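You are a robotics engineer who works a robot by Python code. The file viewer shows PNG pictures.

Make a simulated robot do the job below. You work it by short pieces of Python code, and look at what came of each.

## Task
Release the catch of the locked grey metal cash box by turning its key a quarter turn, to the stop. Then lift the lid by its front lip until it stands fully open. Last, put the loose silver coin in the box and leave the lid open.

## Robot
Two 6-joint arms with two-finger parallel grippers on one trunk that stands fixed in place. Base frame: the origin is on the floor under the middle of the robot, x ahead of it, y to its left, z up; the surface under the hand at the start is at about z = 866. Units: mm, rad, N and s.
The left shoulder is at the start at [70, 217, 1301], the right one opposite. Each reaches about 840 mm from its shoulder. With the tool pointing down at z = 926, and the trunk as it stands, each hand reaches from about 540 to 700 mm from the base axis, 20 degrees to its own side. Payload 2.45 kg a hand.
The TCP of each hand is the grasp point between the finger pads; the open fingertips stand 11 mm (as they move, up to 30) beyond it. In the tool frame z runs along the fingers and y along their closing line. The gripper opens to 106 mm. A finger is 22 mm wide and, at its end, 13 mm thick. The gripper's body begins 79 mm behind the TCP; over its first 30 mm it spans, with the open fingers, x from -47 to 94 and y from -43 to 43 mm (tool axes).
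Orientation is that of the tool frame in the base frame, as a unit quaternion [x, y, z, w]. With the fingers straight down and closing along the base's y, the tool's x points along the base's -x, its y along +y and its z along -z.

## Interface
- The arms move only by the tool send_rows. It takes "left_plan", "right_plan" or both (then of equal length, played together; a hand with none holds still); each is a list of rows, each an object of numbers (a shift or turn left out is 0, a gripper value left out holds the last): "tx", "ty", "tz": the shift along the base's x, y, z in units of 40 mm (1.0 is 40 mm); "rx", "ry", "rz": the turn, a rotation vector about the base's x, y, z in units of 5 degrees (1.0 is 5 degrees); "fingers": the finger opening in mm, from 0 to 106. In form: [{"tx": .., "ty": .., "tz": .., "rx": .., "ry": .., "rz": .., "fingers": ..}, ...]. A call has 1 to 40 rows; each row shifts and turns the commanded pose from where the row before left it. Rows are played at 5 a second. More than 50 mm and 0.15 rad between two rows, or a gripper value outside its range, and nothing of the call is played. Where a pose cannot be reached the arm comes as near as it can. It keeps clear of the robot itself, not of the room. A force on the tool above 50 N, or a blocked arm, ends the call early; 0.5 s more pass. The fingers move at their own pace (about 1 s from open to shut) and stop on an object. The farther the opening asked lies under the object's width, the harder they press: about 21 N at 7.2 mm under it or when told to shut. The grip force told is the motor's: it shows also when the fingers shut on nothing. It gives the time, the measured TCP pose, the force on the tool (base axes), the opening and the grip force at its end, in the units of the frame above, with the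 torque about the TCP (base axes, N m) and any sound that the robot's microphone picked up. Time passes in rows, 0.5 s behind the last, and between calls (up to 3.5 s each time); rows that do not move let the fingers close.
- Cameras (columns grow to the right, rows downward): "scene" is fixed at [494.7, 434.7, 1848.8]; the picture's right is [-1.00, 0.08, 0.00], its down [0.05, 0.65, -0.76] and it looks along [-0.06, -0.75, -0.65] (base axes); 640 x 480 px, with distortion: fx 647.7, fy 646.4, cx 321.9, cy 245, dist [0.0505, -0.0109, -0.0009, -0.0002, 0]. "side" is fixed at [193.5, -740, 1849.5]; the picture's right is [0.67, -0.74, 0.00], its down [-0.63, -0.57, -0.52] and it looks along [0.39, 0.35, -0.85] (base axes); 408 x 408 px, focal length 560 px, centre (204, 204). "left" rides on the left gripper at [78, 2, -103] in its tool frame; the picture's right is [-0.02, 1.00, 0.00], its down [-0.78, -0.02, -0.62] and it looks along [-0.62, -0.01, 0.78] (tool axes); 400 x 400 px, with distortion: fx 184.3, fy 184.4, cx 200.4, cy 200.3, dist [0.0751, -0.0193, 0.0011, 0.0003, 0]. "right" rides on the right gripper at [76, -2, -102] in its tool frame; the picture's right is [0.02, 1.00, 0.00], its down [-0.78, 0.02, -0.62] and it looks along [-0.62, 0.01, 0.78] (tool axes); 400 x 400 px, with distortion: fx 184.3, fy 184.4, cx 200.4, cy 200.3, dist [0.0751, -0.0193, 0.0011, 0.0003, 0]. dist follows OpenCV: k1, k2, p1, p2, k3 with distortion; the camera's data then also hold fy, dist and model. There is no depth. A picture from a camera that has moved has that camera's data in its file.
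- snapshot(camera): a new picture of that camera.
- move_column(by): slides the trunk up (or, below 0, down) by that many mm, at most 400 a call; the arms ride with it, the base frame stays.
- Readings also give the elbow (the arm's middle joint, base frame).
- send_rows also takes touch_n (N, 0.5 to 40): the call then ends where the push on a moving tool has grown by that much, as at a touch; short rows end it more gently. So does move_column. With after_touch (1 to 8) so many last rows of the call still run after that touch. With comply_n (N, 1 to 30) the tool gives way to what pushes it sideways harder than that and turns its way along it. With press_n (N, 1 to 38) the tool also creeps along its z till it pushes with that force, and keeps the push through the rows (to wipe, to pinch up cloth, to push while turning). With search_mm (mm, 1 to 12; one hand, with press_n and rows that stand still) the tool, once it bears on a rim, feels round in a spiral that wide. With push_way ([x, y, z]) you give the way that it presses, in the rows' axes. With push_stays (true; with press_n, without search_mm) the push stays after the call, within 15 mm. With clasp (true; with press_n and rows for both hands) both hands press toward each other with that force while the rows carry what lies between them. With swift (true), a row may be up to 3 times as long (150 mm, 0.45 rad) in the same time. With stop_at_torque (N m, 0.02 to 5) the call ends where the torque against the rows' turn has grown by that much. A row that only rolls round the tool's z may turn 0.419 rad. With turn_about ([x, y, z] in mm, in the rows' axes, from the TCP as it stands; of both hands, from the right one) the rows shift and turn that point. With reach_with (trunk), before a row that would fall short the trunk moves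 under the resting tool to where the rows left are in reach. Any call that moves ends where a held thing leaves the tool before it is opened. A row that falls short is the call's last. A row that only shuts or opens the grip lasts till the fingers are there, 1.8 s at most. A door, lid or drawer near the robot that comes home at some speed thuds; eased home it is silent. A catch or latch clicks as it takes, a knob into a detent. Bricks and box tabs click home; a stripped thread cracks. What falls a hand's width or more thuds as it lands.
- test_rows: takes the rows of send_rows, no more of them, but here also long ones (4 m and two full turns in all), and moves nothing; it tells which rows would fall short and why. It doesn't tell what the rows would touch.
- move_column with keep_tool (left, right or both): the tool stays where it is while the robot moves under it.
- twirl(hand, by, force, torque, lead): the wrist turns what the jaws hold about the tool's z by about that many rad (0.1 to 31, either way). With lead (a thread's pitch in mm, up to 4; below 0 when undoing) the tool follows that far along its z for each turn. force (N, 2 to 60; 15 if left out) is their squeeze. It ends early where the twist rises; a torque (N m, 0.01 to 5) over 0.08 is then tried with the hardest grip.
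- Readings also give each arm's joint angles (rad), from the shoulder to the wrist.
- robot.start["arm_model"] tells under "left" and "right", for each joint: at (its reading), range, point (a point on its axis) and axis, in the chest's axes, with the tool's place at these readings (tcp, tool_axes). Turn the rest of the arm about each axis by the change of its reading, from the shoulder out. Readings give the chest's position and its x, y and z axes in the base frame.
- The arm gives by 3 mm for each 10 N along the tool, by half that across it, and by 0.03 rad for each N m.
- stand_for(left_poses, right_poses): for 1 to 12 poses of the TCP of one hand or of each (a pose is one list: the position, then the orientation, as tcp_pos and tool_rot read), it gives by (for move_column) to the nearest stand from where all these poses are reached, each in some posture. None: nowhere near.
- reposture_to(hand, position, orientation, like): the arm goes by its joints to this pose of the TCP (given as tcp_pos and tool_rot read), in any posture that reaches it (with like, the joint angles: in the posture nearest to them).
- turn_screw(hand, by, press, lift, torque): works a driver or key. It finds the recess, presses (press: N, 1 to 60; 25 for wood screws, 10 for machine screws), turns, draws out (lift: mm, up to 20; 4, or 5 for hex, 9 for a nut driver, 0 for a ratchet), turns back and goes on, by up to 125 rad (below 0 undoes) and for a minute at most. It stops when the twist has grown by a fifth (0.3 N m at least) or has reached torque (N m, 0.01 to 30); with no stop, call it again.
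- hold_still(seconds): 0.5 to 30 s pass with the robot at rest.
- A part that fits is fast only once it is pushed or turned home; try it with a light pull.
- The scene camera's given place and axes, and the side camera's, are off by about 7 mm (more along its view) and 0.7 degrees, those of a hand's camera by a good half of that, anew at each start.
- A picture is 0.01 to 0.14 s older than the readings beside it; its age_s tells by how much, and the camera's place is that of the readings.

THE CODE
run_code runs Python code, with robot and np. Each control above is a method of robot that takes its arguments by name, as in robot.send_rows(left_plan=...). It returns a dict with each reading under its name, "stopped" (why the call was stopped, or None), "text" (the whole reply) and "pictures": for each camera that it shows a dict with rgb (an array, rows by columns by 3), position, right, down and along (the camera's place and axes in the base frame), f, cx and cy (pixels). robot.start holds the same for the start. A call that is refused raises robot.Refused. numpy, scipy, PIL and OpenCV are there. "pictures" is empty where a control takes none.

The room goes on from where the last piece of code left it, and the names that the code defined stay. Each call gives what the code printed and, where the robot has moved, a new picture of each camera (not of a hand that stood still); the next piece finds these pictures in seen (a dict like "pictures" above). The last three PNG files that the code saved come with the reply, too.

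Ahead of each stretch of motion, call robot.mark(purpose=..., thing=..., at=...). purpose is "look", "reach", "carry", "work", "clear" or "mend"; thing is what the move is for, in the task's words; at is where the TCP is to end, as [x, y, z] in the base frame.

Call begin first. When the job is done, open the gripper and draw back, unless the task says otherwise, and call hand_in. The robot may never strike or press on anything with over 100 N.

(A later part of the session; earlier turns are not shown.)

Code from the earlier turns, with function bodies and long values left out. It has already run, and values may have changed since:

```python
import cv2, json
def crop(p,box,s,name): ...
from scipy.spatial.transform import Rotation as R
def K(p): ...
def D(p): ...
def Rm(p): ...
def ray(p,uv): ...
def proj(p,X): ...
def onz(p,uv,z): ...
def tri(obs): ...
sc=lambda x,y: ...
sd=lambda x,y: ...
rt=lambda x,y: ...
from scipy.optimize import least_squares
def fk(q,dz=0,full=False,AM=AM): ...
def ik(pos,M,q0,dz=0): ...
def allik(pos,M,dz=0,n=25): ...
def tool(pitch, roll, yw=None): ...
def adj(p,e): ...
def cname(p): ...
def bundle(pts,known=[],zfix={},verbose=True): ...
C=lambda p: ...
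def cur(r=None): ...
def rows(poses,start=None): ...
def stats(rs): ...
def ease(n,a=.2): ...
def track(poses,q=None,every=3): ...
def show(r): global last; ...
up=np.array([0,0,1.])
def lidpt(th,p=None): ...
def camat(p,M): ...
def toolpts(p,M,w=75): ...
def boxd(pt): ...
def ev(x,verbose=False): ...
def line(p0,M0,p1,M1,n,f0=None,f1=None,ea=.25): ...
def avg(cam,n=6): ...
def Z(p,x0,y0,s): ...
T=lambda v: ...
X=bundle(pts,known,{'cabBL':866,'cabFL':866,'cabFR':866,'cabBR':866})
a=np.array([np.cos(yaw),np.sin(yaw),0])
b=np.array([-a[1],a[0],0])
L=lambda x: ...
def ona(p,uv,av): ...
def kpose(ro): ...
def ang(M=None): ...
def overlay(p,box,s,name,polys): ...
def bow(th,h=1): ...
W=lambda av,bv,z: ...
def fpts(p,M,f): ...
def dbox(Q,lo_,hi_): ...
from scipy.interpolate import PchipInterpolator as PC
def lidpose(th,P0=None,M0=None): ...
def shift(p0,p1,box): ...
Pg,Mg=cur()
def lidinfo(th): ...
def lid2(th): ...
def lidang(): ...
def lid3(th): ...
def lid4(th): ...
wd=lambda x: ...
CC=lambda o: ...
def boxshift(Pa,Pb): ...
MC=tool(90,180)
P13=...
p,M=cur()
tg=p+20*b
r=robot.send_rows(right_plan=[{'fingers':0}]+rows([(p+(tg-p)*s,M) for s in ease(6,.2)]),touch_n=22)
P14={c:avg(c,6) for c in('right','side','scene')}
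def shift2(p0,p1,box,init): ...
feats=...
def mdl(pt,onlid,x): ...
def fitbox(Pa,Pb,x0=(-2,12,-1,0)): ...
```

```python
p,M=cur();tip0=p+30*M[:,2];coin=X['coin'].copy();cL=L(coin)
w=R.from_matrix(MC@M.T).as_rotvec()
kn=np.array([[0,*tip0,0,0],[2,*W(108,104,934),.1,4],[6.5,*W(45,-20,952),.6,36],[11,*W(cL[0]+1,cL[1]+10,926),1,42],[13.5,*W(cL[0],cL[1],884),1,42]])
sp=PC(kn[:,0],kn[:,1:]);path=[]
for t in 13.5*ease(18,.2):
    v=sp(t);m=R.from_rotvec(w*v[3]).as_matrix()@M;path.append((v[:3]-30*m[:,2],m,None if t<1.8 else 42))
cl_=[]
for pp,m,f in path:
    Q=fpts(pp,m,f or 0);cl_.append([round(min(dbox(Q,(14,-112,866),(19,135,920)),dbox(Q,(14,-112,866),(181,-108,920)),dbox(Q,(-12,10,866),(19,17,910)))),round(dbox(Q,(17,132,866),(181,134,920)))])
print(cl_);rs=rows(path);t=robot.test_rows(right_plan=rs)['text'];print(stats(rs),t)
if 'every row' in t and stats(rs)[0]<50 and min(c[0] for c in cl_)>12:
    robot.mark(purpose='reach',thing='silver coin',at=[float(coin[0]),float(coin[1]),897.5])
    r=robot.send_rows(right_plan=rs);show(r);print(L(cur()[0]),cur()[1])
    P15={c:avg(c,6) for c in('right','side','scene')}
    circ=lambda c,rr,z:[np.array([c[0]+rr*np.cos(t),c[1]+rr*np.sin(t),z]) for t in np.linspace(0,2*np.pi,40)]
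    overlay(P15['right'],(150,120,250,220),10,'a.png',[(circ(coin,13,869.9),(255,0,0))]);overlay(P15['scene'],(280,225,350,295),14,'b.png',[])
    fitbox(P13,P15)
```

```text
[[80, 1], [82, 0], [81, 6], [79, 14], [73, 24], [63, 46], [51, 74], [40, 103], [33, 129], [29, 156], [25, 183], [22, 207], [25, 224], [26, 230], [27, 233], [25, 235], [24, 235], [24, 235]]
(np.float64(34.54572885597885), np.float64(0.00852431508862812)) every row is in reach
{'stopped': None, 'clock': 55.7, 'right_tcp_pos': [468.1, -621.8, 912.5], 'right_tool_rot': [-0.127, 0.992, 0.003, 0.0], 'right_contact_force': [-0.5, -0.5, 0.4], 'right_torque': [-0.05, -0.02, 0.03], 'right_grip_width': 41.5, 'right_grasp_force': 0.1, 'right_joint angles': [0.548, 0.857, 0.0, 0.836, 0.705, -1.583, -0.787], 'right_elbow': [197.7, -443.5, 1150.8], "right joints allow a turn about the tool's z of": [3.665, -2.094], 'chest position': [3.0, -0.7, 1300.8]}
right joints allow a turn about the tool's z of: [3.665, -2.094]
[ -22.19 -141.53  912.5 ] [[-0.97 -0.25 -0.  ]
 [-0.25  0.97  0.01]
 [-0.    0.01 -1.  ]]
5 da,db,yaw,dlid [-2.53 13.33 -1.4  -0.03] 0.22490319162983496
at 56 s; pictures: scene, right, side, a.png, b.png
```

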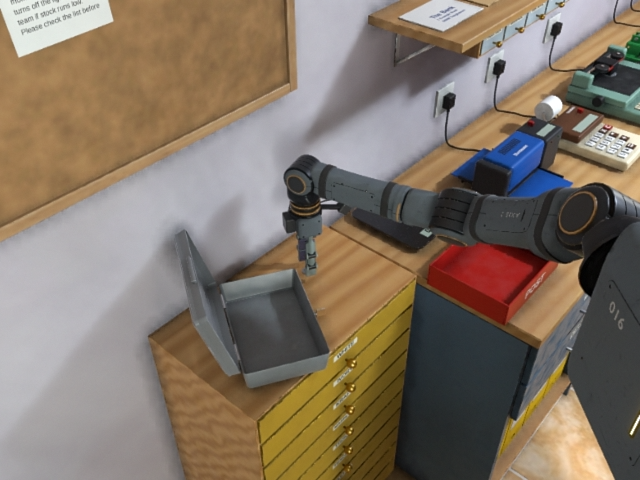

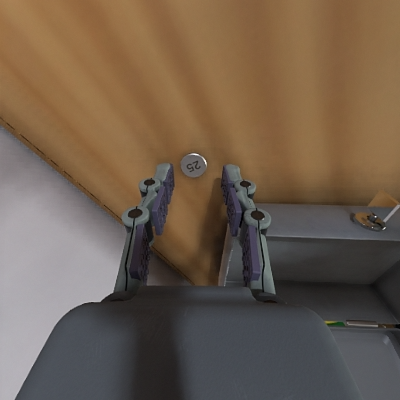

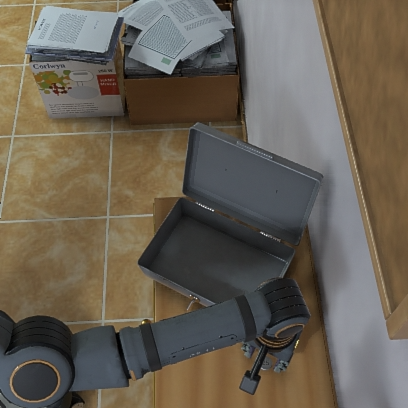

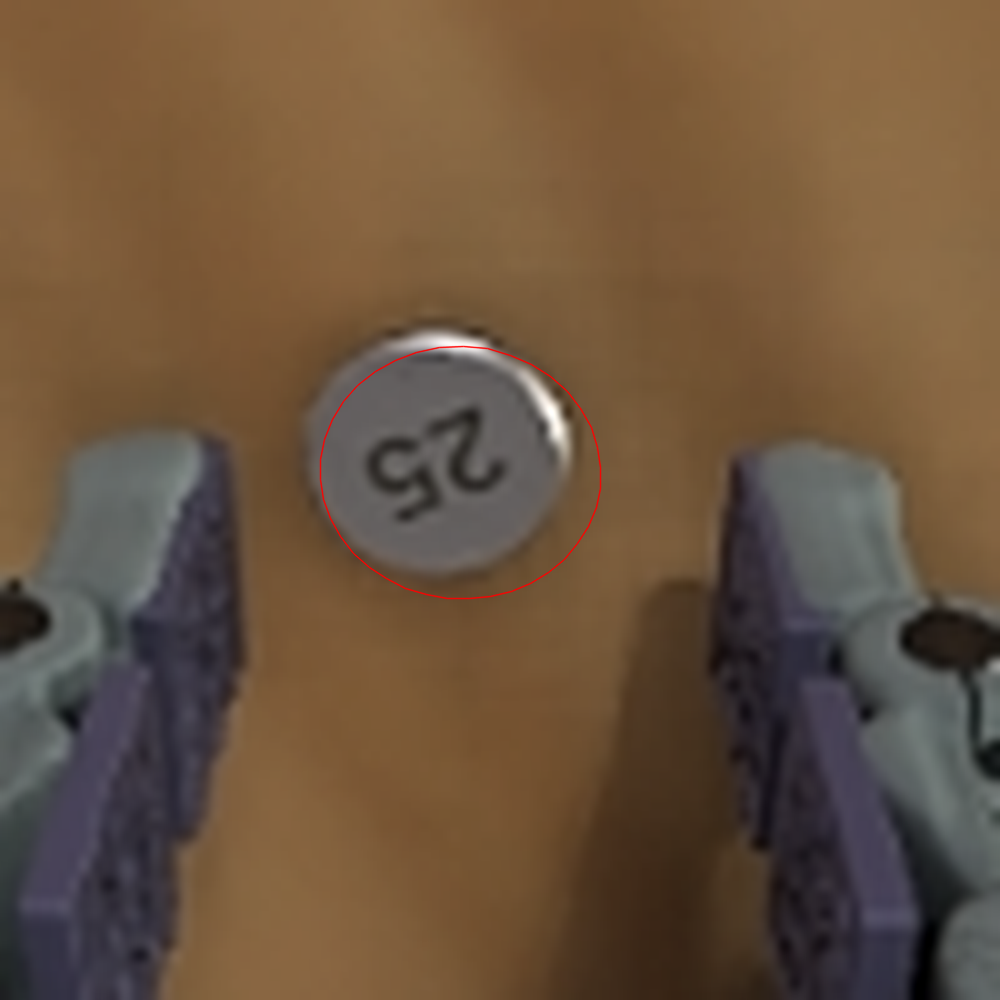

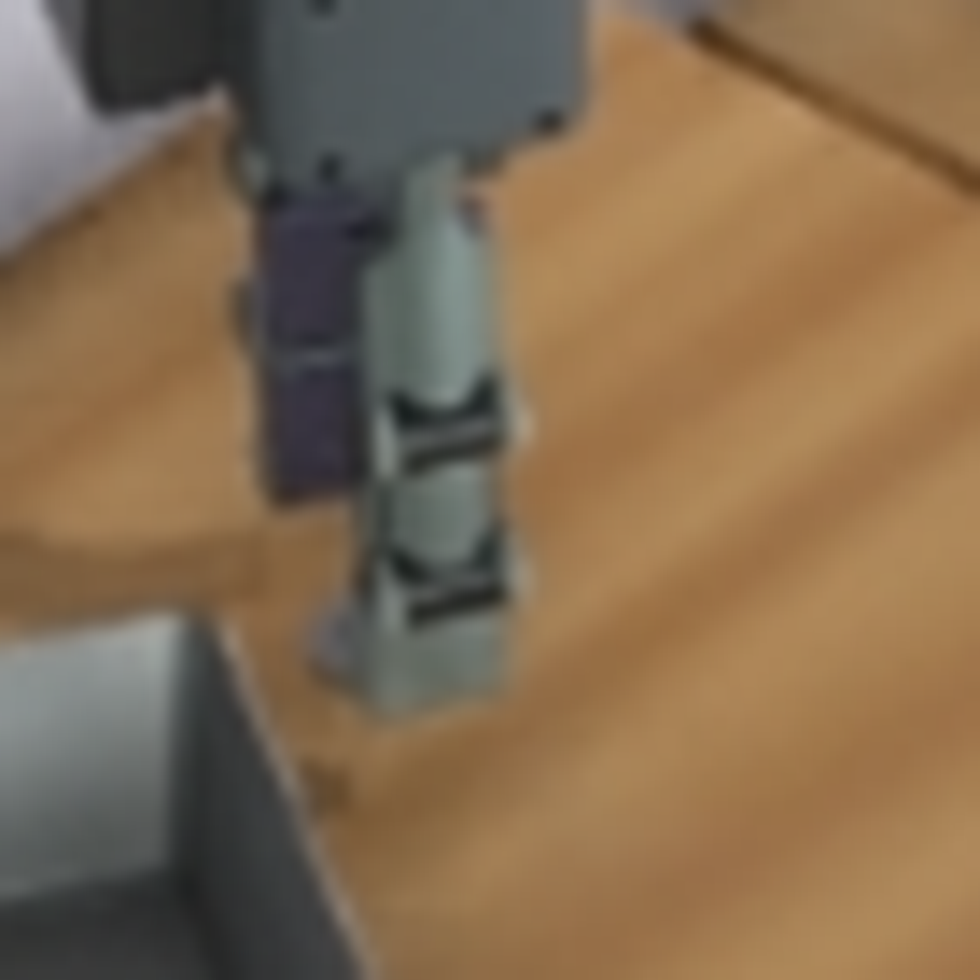

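```python
c2=onz(*CC(Z(P15['right'],150,120,10)(436,462)),869.5);print(c2)
p,M=cur();tg=np.array([c2[0],c2[1],901.])
path=[(p+(tg-p)*s,R.from_rotvec(R.from_matrix(MC@M.T).as_rotvec()*s).as_matrix()@M,35) for s in(.3,.7,1)]+[(tg-up*d,MC,35) for d in(1.5,3,4.2,5.4,6.6,7.8)]
r=robot.send_rows(right_plan=rows(path),touch_n=3);show(r);print(cur()[1][:,2]*100)
P16={c:avg(c,4) for c in('right',)}
overlay(P16['right'],(150,130,250,230),10,'a.png',[])
```

```text
[ 467.08 -626.9   869.5 ]
{'stopped': "stopped in row 9 (right hand): the force on the tool changed by as much as was asked; the commanded pose now lies on the row's line, as far along as the tool got", 'clock': 58.3, 'right_tcp_pos': [466.5, -625.2, 894.3], 'right_tool_rot': [-0.132, 0.991, 0.0, -0.003], 'right_contact_force': [-0.3, -0.8, 2.2], 'right_torque': [-0.02, 0.0, -0.02], 'right_grip_width': 34.0, 'right_grasp_force': 0.0, 'right_joint angles': [0.576, 0.833, 0.0, 0.757, 0.665, -1.536, -0.833], 'right_elbow': [203.1, -434.8, 1147.8], "right joints allow a turn about the tool's z of": [3.84, -2.094], 'chest position': [2.6, -1.1, 1300.7]}
right joints allow a turn about the tool's z of: [3.84, -2.094]
stopped in row 9 (right hand): the force on the tool changed by as much as was asked; the commanded pose now lies on the row's line, as far along as the tool got
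[  -0.59   -0.08 -100.  ]
at 58 s; pictures: scene, right, side, a.png
```

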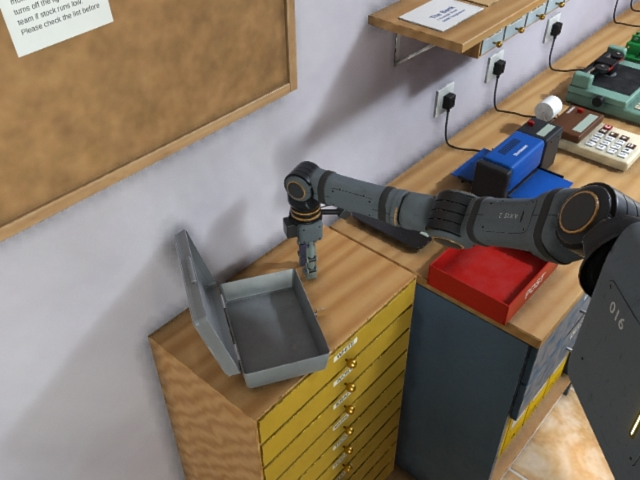

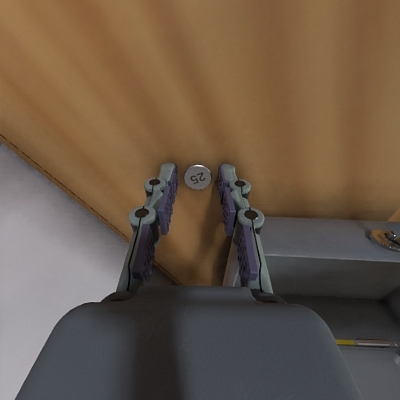

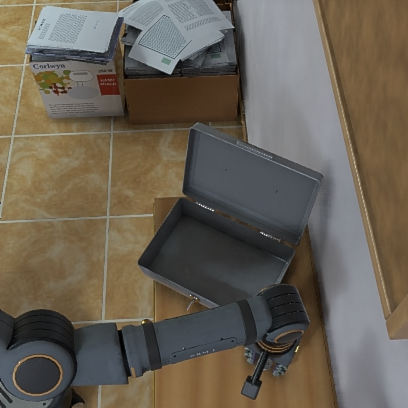

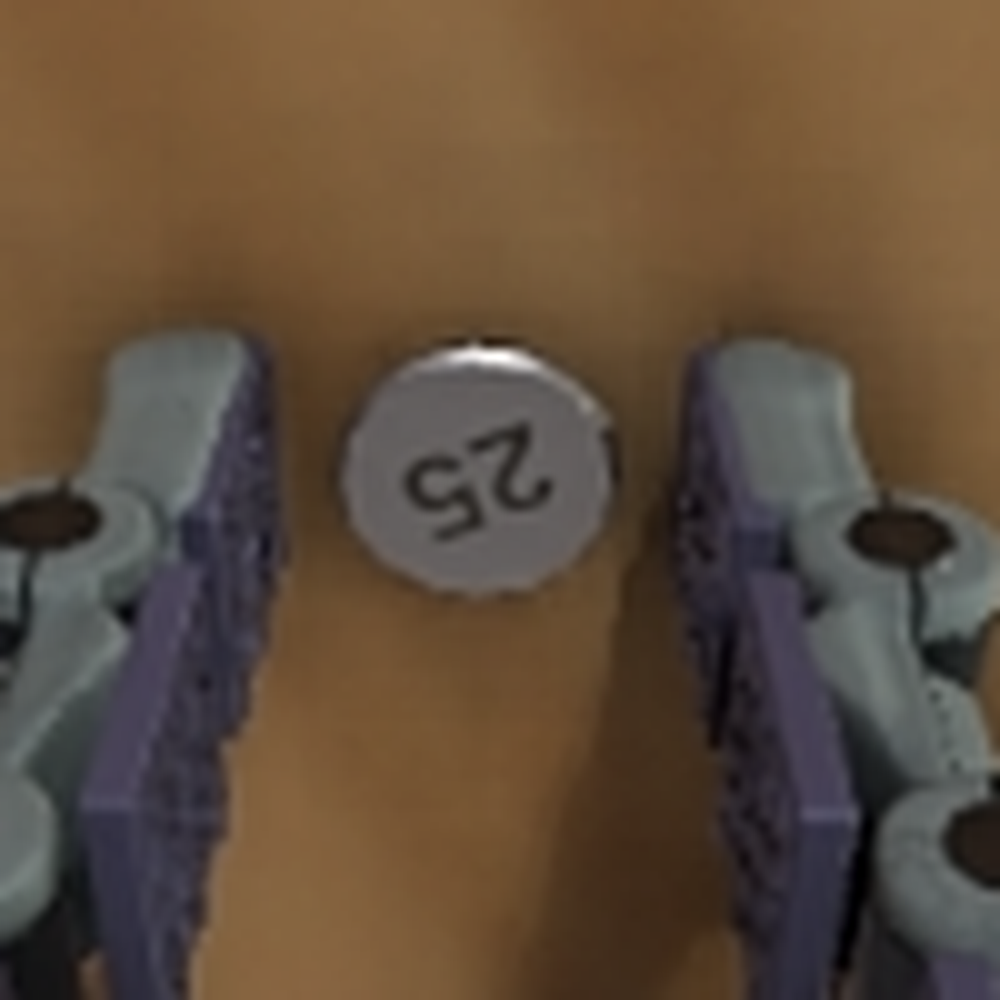

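```python
r=robot.send_rows(right_plan=[{'tz':0.6/40},{'fingers':19}]);show(r)
P17={c:avg(c,4) for c in('right',)}
overlay(P17['right'],(150,130,250,230),10,'a.png',[])
```

```text
{'stopped': None, 'clock': 59.8, 'right_tcp_pos': [465.0, -626.0, 896.6], 'right_tool_rot': [-0.132, 0.991, 0.001, -0.003], 'right_contact_force': [-0.3, -0.9, 1.7], 'right_torque': [-0.01, -0.01, 0.0], 'right_grip_width': 24.9, 'right_grasp_force': 11.7, 'right_joint angles': [0.578, 0.833, 0.0, 0.756, 0.665, -1.539, -0.834], 'right_elbow': [203.2, -440.0, 1148.9], "right joints allow a turn about the tool's z of": [3.84, -2.094], 'chest position': [2.7, -1.1, 1300.7]}
right joints allow a turn about the tool's z of: [3.84, -2.094]
at 60 s; pictures: scene, right, side, a.png
```

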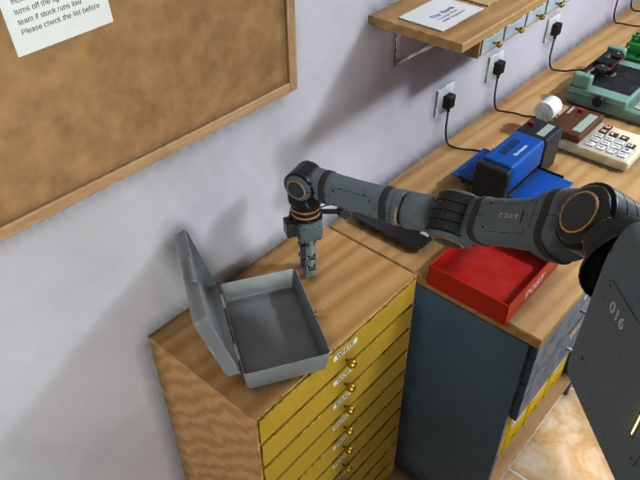

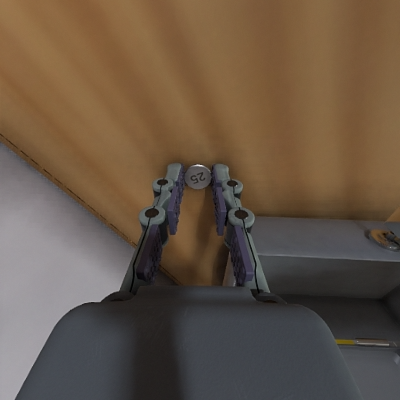

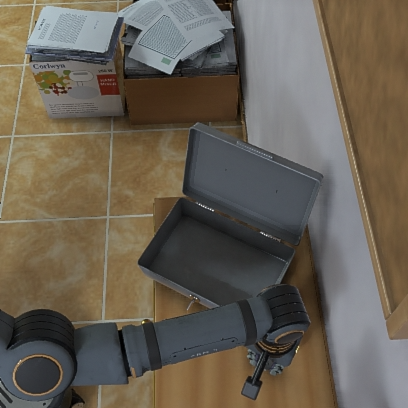

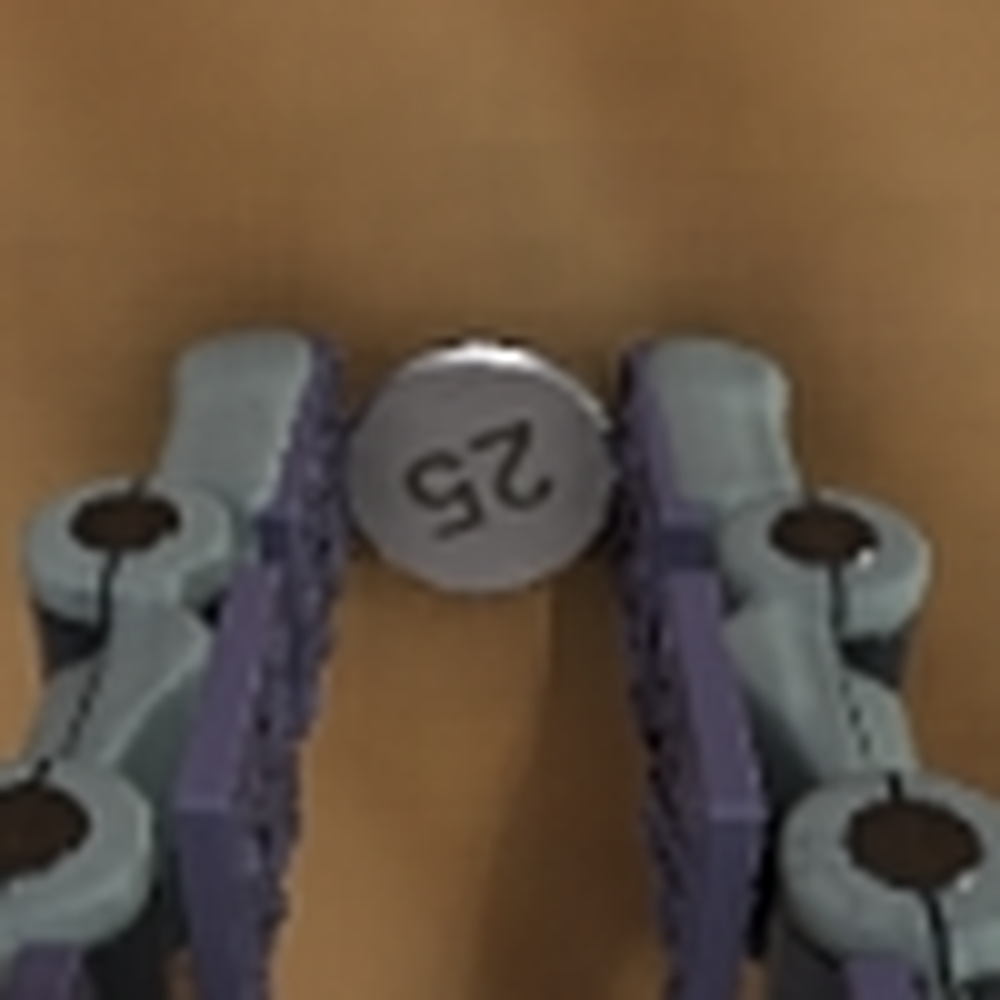

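```python
p,M=cur();l=L(p)
kn=np.array([[0,*p],[3,*W(l[0]+2,l[1]+2,948)],[5,*W(8,-112,973)],[7.5,*W(58,-60,972)],[9.5,*W(83,-32,948)],[11.5,*W(85,-30,911)]])
sp=PC(kn[:,0],kn[:,1:]);path=[(sp(t),M) for t in 11.5*ease(17,.2)]
cl_=[round(min(dbox(fpts(pp,m,25),(13,-110,866),(19,135,920)),dbox(fpts(pp,m,25),(13,-112,866),(181,-106,920)))) for pp,m in path]
rs=rows(path);t=robot.test_rows(right_plan=rs)['text'];print(cl_,stats(rs),t)
if 'every row' in t and min(cl_)>12:
    robot.mark(purpose='carry',thing='silver coin',at=W(85,-30,900).tolist())
    r=robot.send_rows(right_plan=rs);show(r)
    if r['stopped'] is None and r['right_grip_width']>22:
        r=robot.send_rows(right_plan=[{'tz':-d/40} for d in(2.5,2.5,2,2,2,1.5,1.5,1.5,1.5)],touch_n=3);show(r)
    P18={c:avg(c,4) for c in('right',)}
    overlay(P18['right'],(150,130,250,230),10,'a.png',[])
```

```text
[26, 26, 26, 28, 27, 22, 21, 23, 23, 25, 34, 43, 49, 44, 42, 42, 42] (np.float64(25.601277023885597), np.float64(0.0)) every row is in reach
{'stopped': 'stopped in row 15 (right hand): the held thing left the tool; the commanded pose is now the measured one', 'clock': 63.0, 'right_tcp_pos': [543.3, -487.9, 931.4], 'right_tool_rot': [-0.132, 0.991, 0.001, -0.004], 'right_contact_force': [-0.6, 0.7, -0.7], 'right_torque': [0.02, -0.02, 0.0], 'right_grip_width': 18.1, 'right_grasp_force': 0.1, 'right_joint angles': [0.62, 0.599, 0.0, 1.063, 0.483, -1.759, -0.548], 'right_elbow': [239.4, -384.3, 1117.6], "right joints allow a turn about the tool's z of": [3.491, -2.443], 'chest position': [4.4, -0.1, 1301.5]}
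right joints allow a turn about the tool's z of: [3.491, -2.443]
stopped in row 15 (right hand): the held thing left the tool; the commanded pose is now the measured one
at 63 s; pictures: scene, right, side, a.png
```

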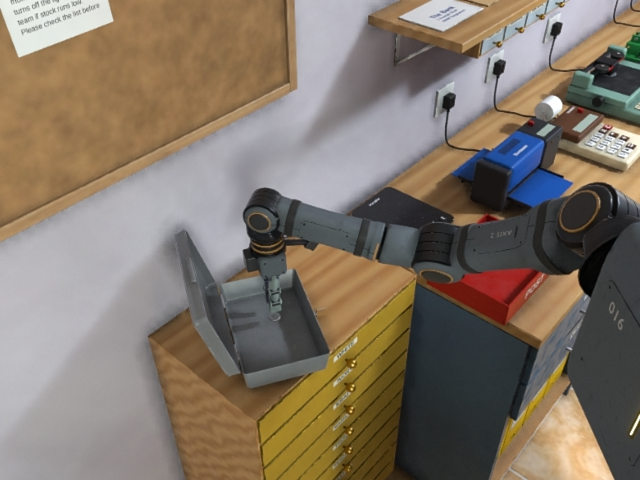

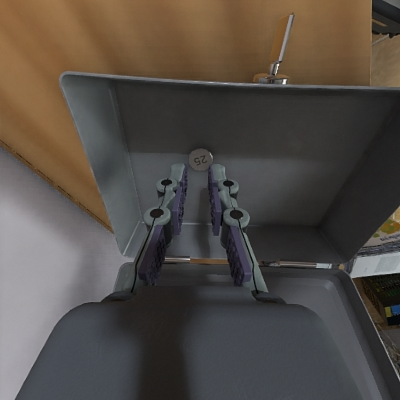

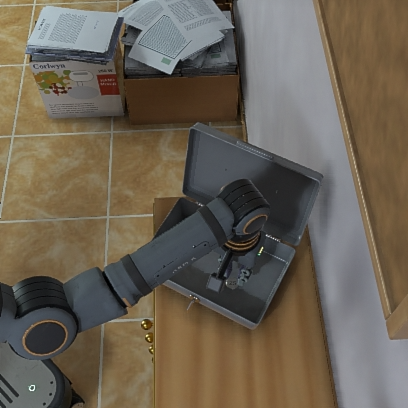

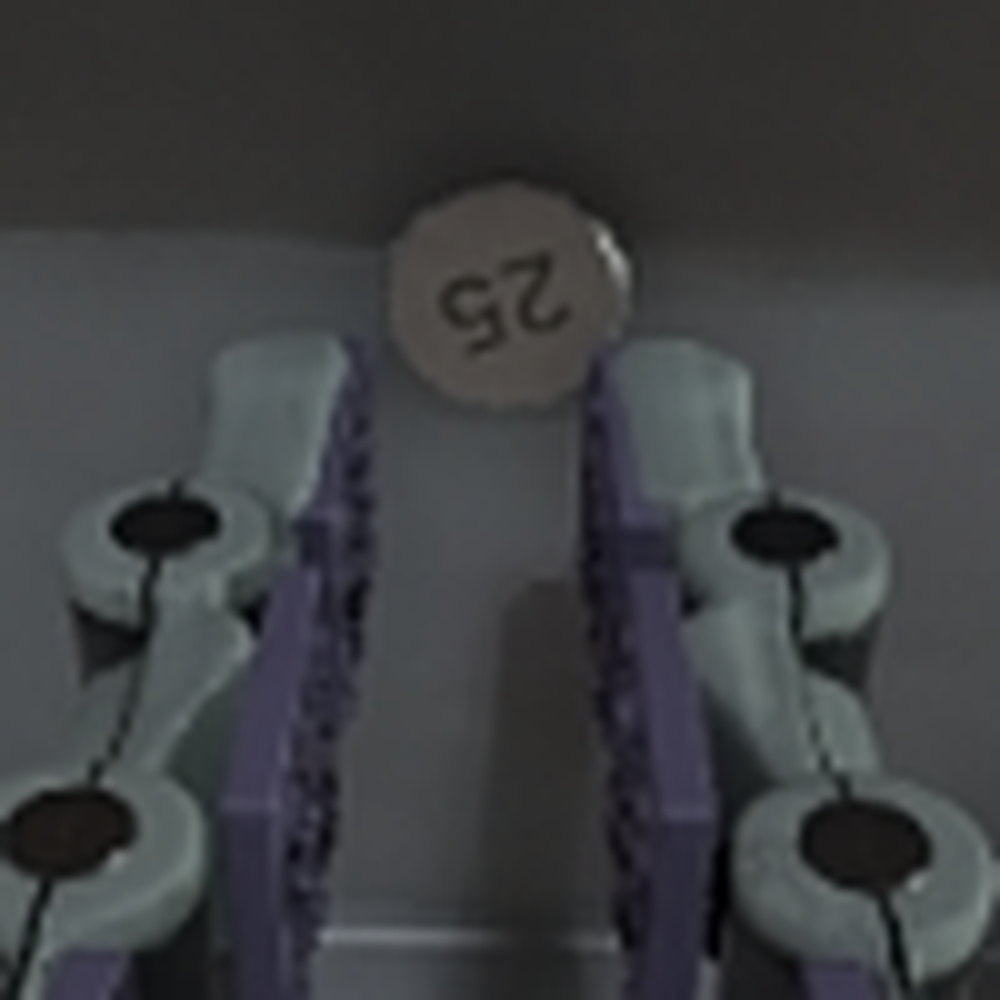

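```python
p,M=cur();l=L(p);ME=tool(72,180)
kn=np.array([[0,*p,0],[4,*W(l[0]-14,l[1],990),.3],[10,*W(0,l[1],1050),1]])
sp=PC(kn[:,0],kn[:,1:]);w=R.from_matrix(ME@M.T).as_rotvec()
path=[(sp(t)[:3],R.from_rotvec(w*sp(t)[3]).as_matrix()@M,min(106,40+12*t)) for t in 10*ease(10,.25)]
rs=rows(path);t=robot.test_rows(right_plan=rs)['text'];print(stats(rs),t)
if 'every row' in t:
    robot.mark(purpose='clear',thing='cash box',at=path[-1][0].tolist())
    r=robot.send_rows(right_plan=rs);show(r)
    P19={c:avg(c,6) for c in('right','side','scene')};fitbox(P13,P19)
    overlay(P19['scene'],(150,210,350,410),5,'a.png',[]);overlay(P19['right'],(100,50,340,290),4,'b.png',[])
```

```text
(np.float64(22.401497954481513), np.float64(0.0541904921462697)) right hand would fall short: row 9, 10 (row 9: the arm can't take that pose from this posture; short by 14.0 mm and 0.035 rad; the last pose is in reach with the trunk moved by 100.0 mm; with reach_with the robot looks for a place from which the rows are in reach)
at 63 s; pictures: scene, side
```

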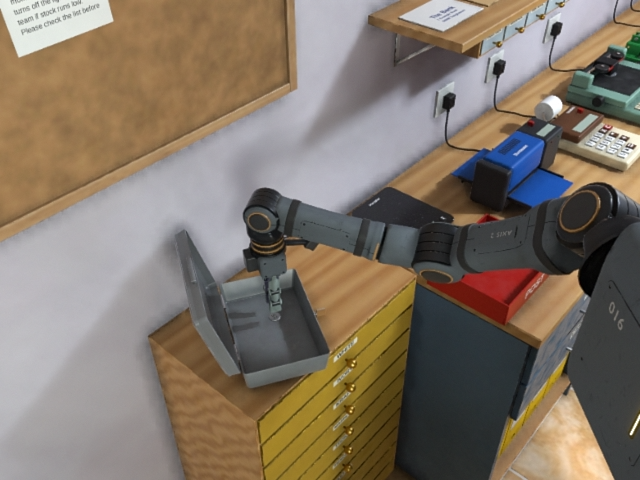

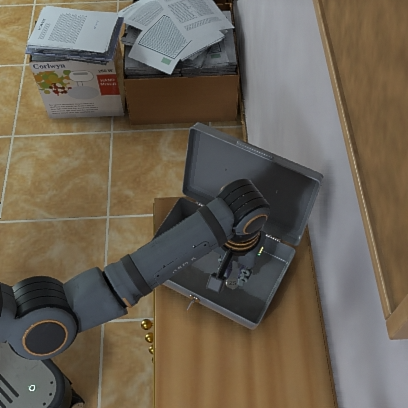

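```python
kn=np.array([[0,*p,0],[4,*W(l[0]-10,l[1],990),.35],[10,*W(36,l[1],1055),1]])
sp=PC(kn[:,0],kn[:,1:]);w=R.from_matrix(tool(75,180)@M.T).as_rotvec()
path=[(sp(t)[:3],R.from_rotvec(w*sp(t)[3]).as_matrix()@M,min(106,40+12*t)) for t in 10*ease(10,.25)]
rs=rows(path);t=robot.test_rows(right_plan=rs)['text'];print(stats(rs),t)
if 'every row' in t:
    robot.mark(purpose='clear',thing='cash box',at=path[-1][0].tolist())
    r=robot.send_rows(right_plan=rs);show(r)
    P19={c:avg(c,6) for c in('right','side','scene')};fitbox(P13,P19)
    overlay(P19['scene'],(150,210,350,410),5,'a.png',[]);overlay(P19['right'],(100,50,340,290),4,'b.png',[])
```

```text
(np.float64(20.024061888529232), np.float64(0.04029891994865666)) every row is in reach
{'stopped': None, 'clock': 65.9, 'right_tcp_pos': [497.5, -499.7, 1055.5], 'right_tool_rot': [-0.128, 0.983, 0.017, 0.129], 'right_contact_force': [-0.2, 0.4, -0.8], 'right_torque': [-0.02, -0.01, 0.0], 'right_grip_width': 105.9, 'right_grasp_force': 0.1, 'right_joint angles': [0.225, 1.196, 0.0, 1.595, 1.264, -1.55, -0.229], 'right_elbow': [120.9, -496.5, 1202.7], "right joints allow a turn about the tool's z of": [3.142, -2.793], 'chest position': [3.4, 0.6, 1300.4]}
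right joints allow a turn about the tool's z of: [3.142, -2.793]
7 da,db,yaw,dlid [-2.06 13.26 -1.25 -0.15] 0.38256028373325535
at 66 s; pictures: scene, right, side, a.png, b.png
```

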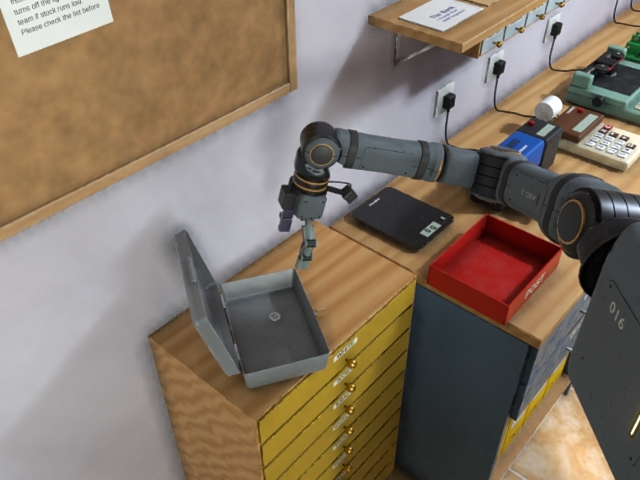

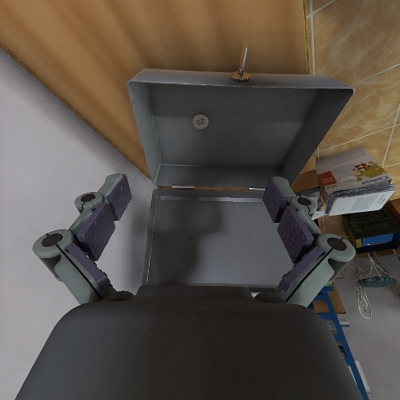

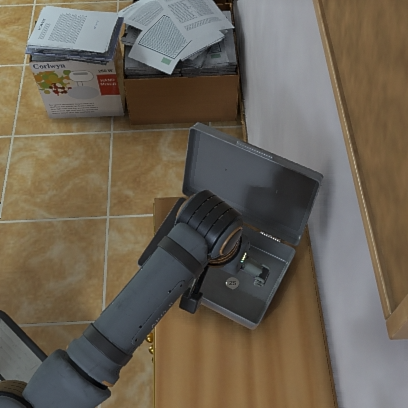

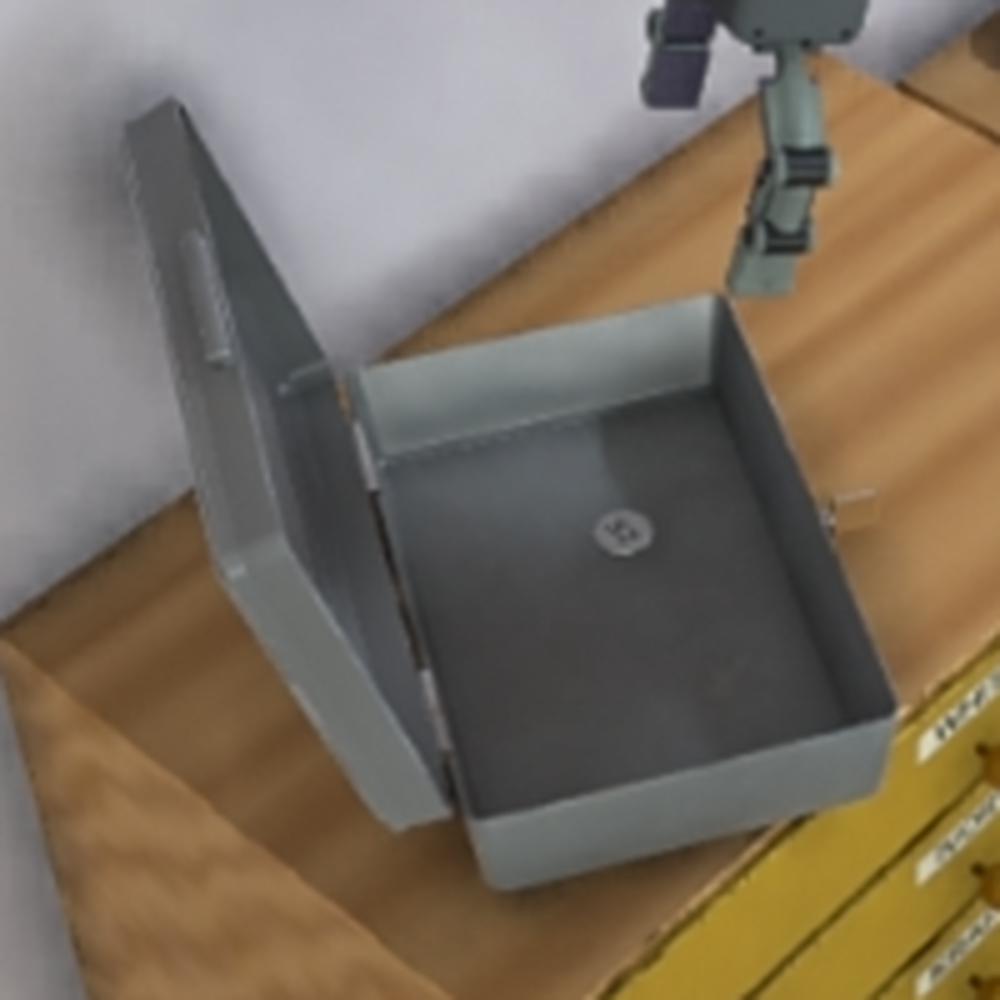

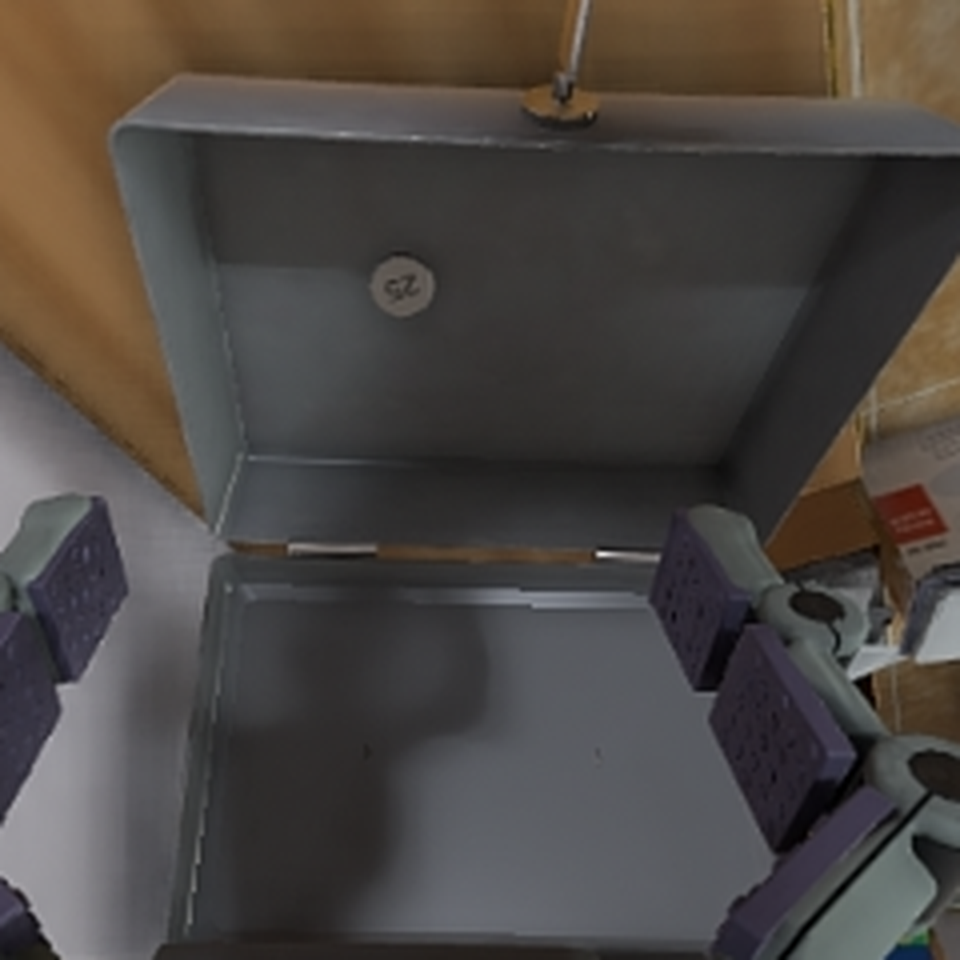

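Request:
hand_in()

```text
Handed in.
```

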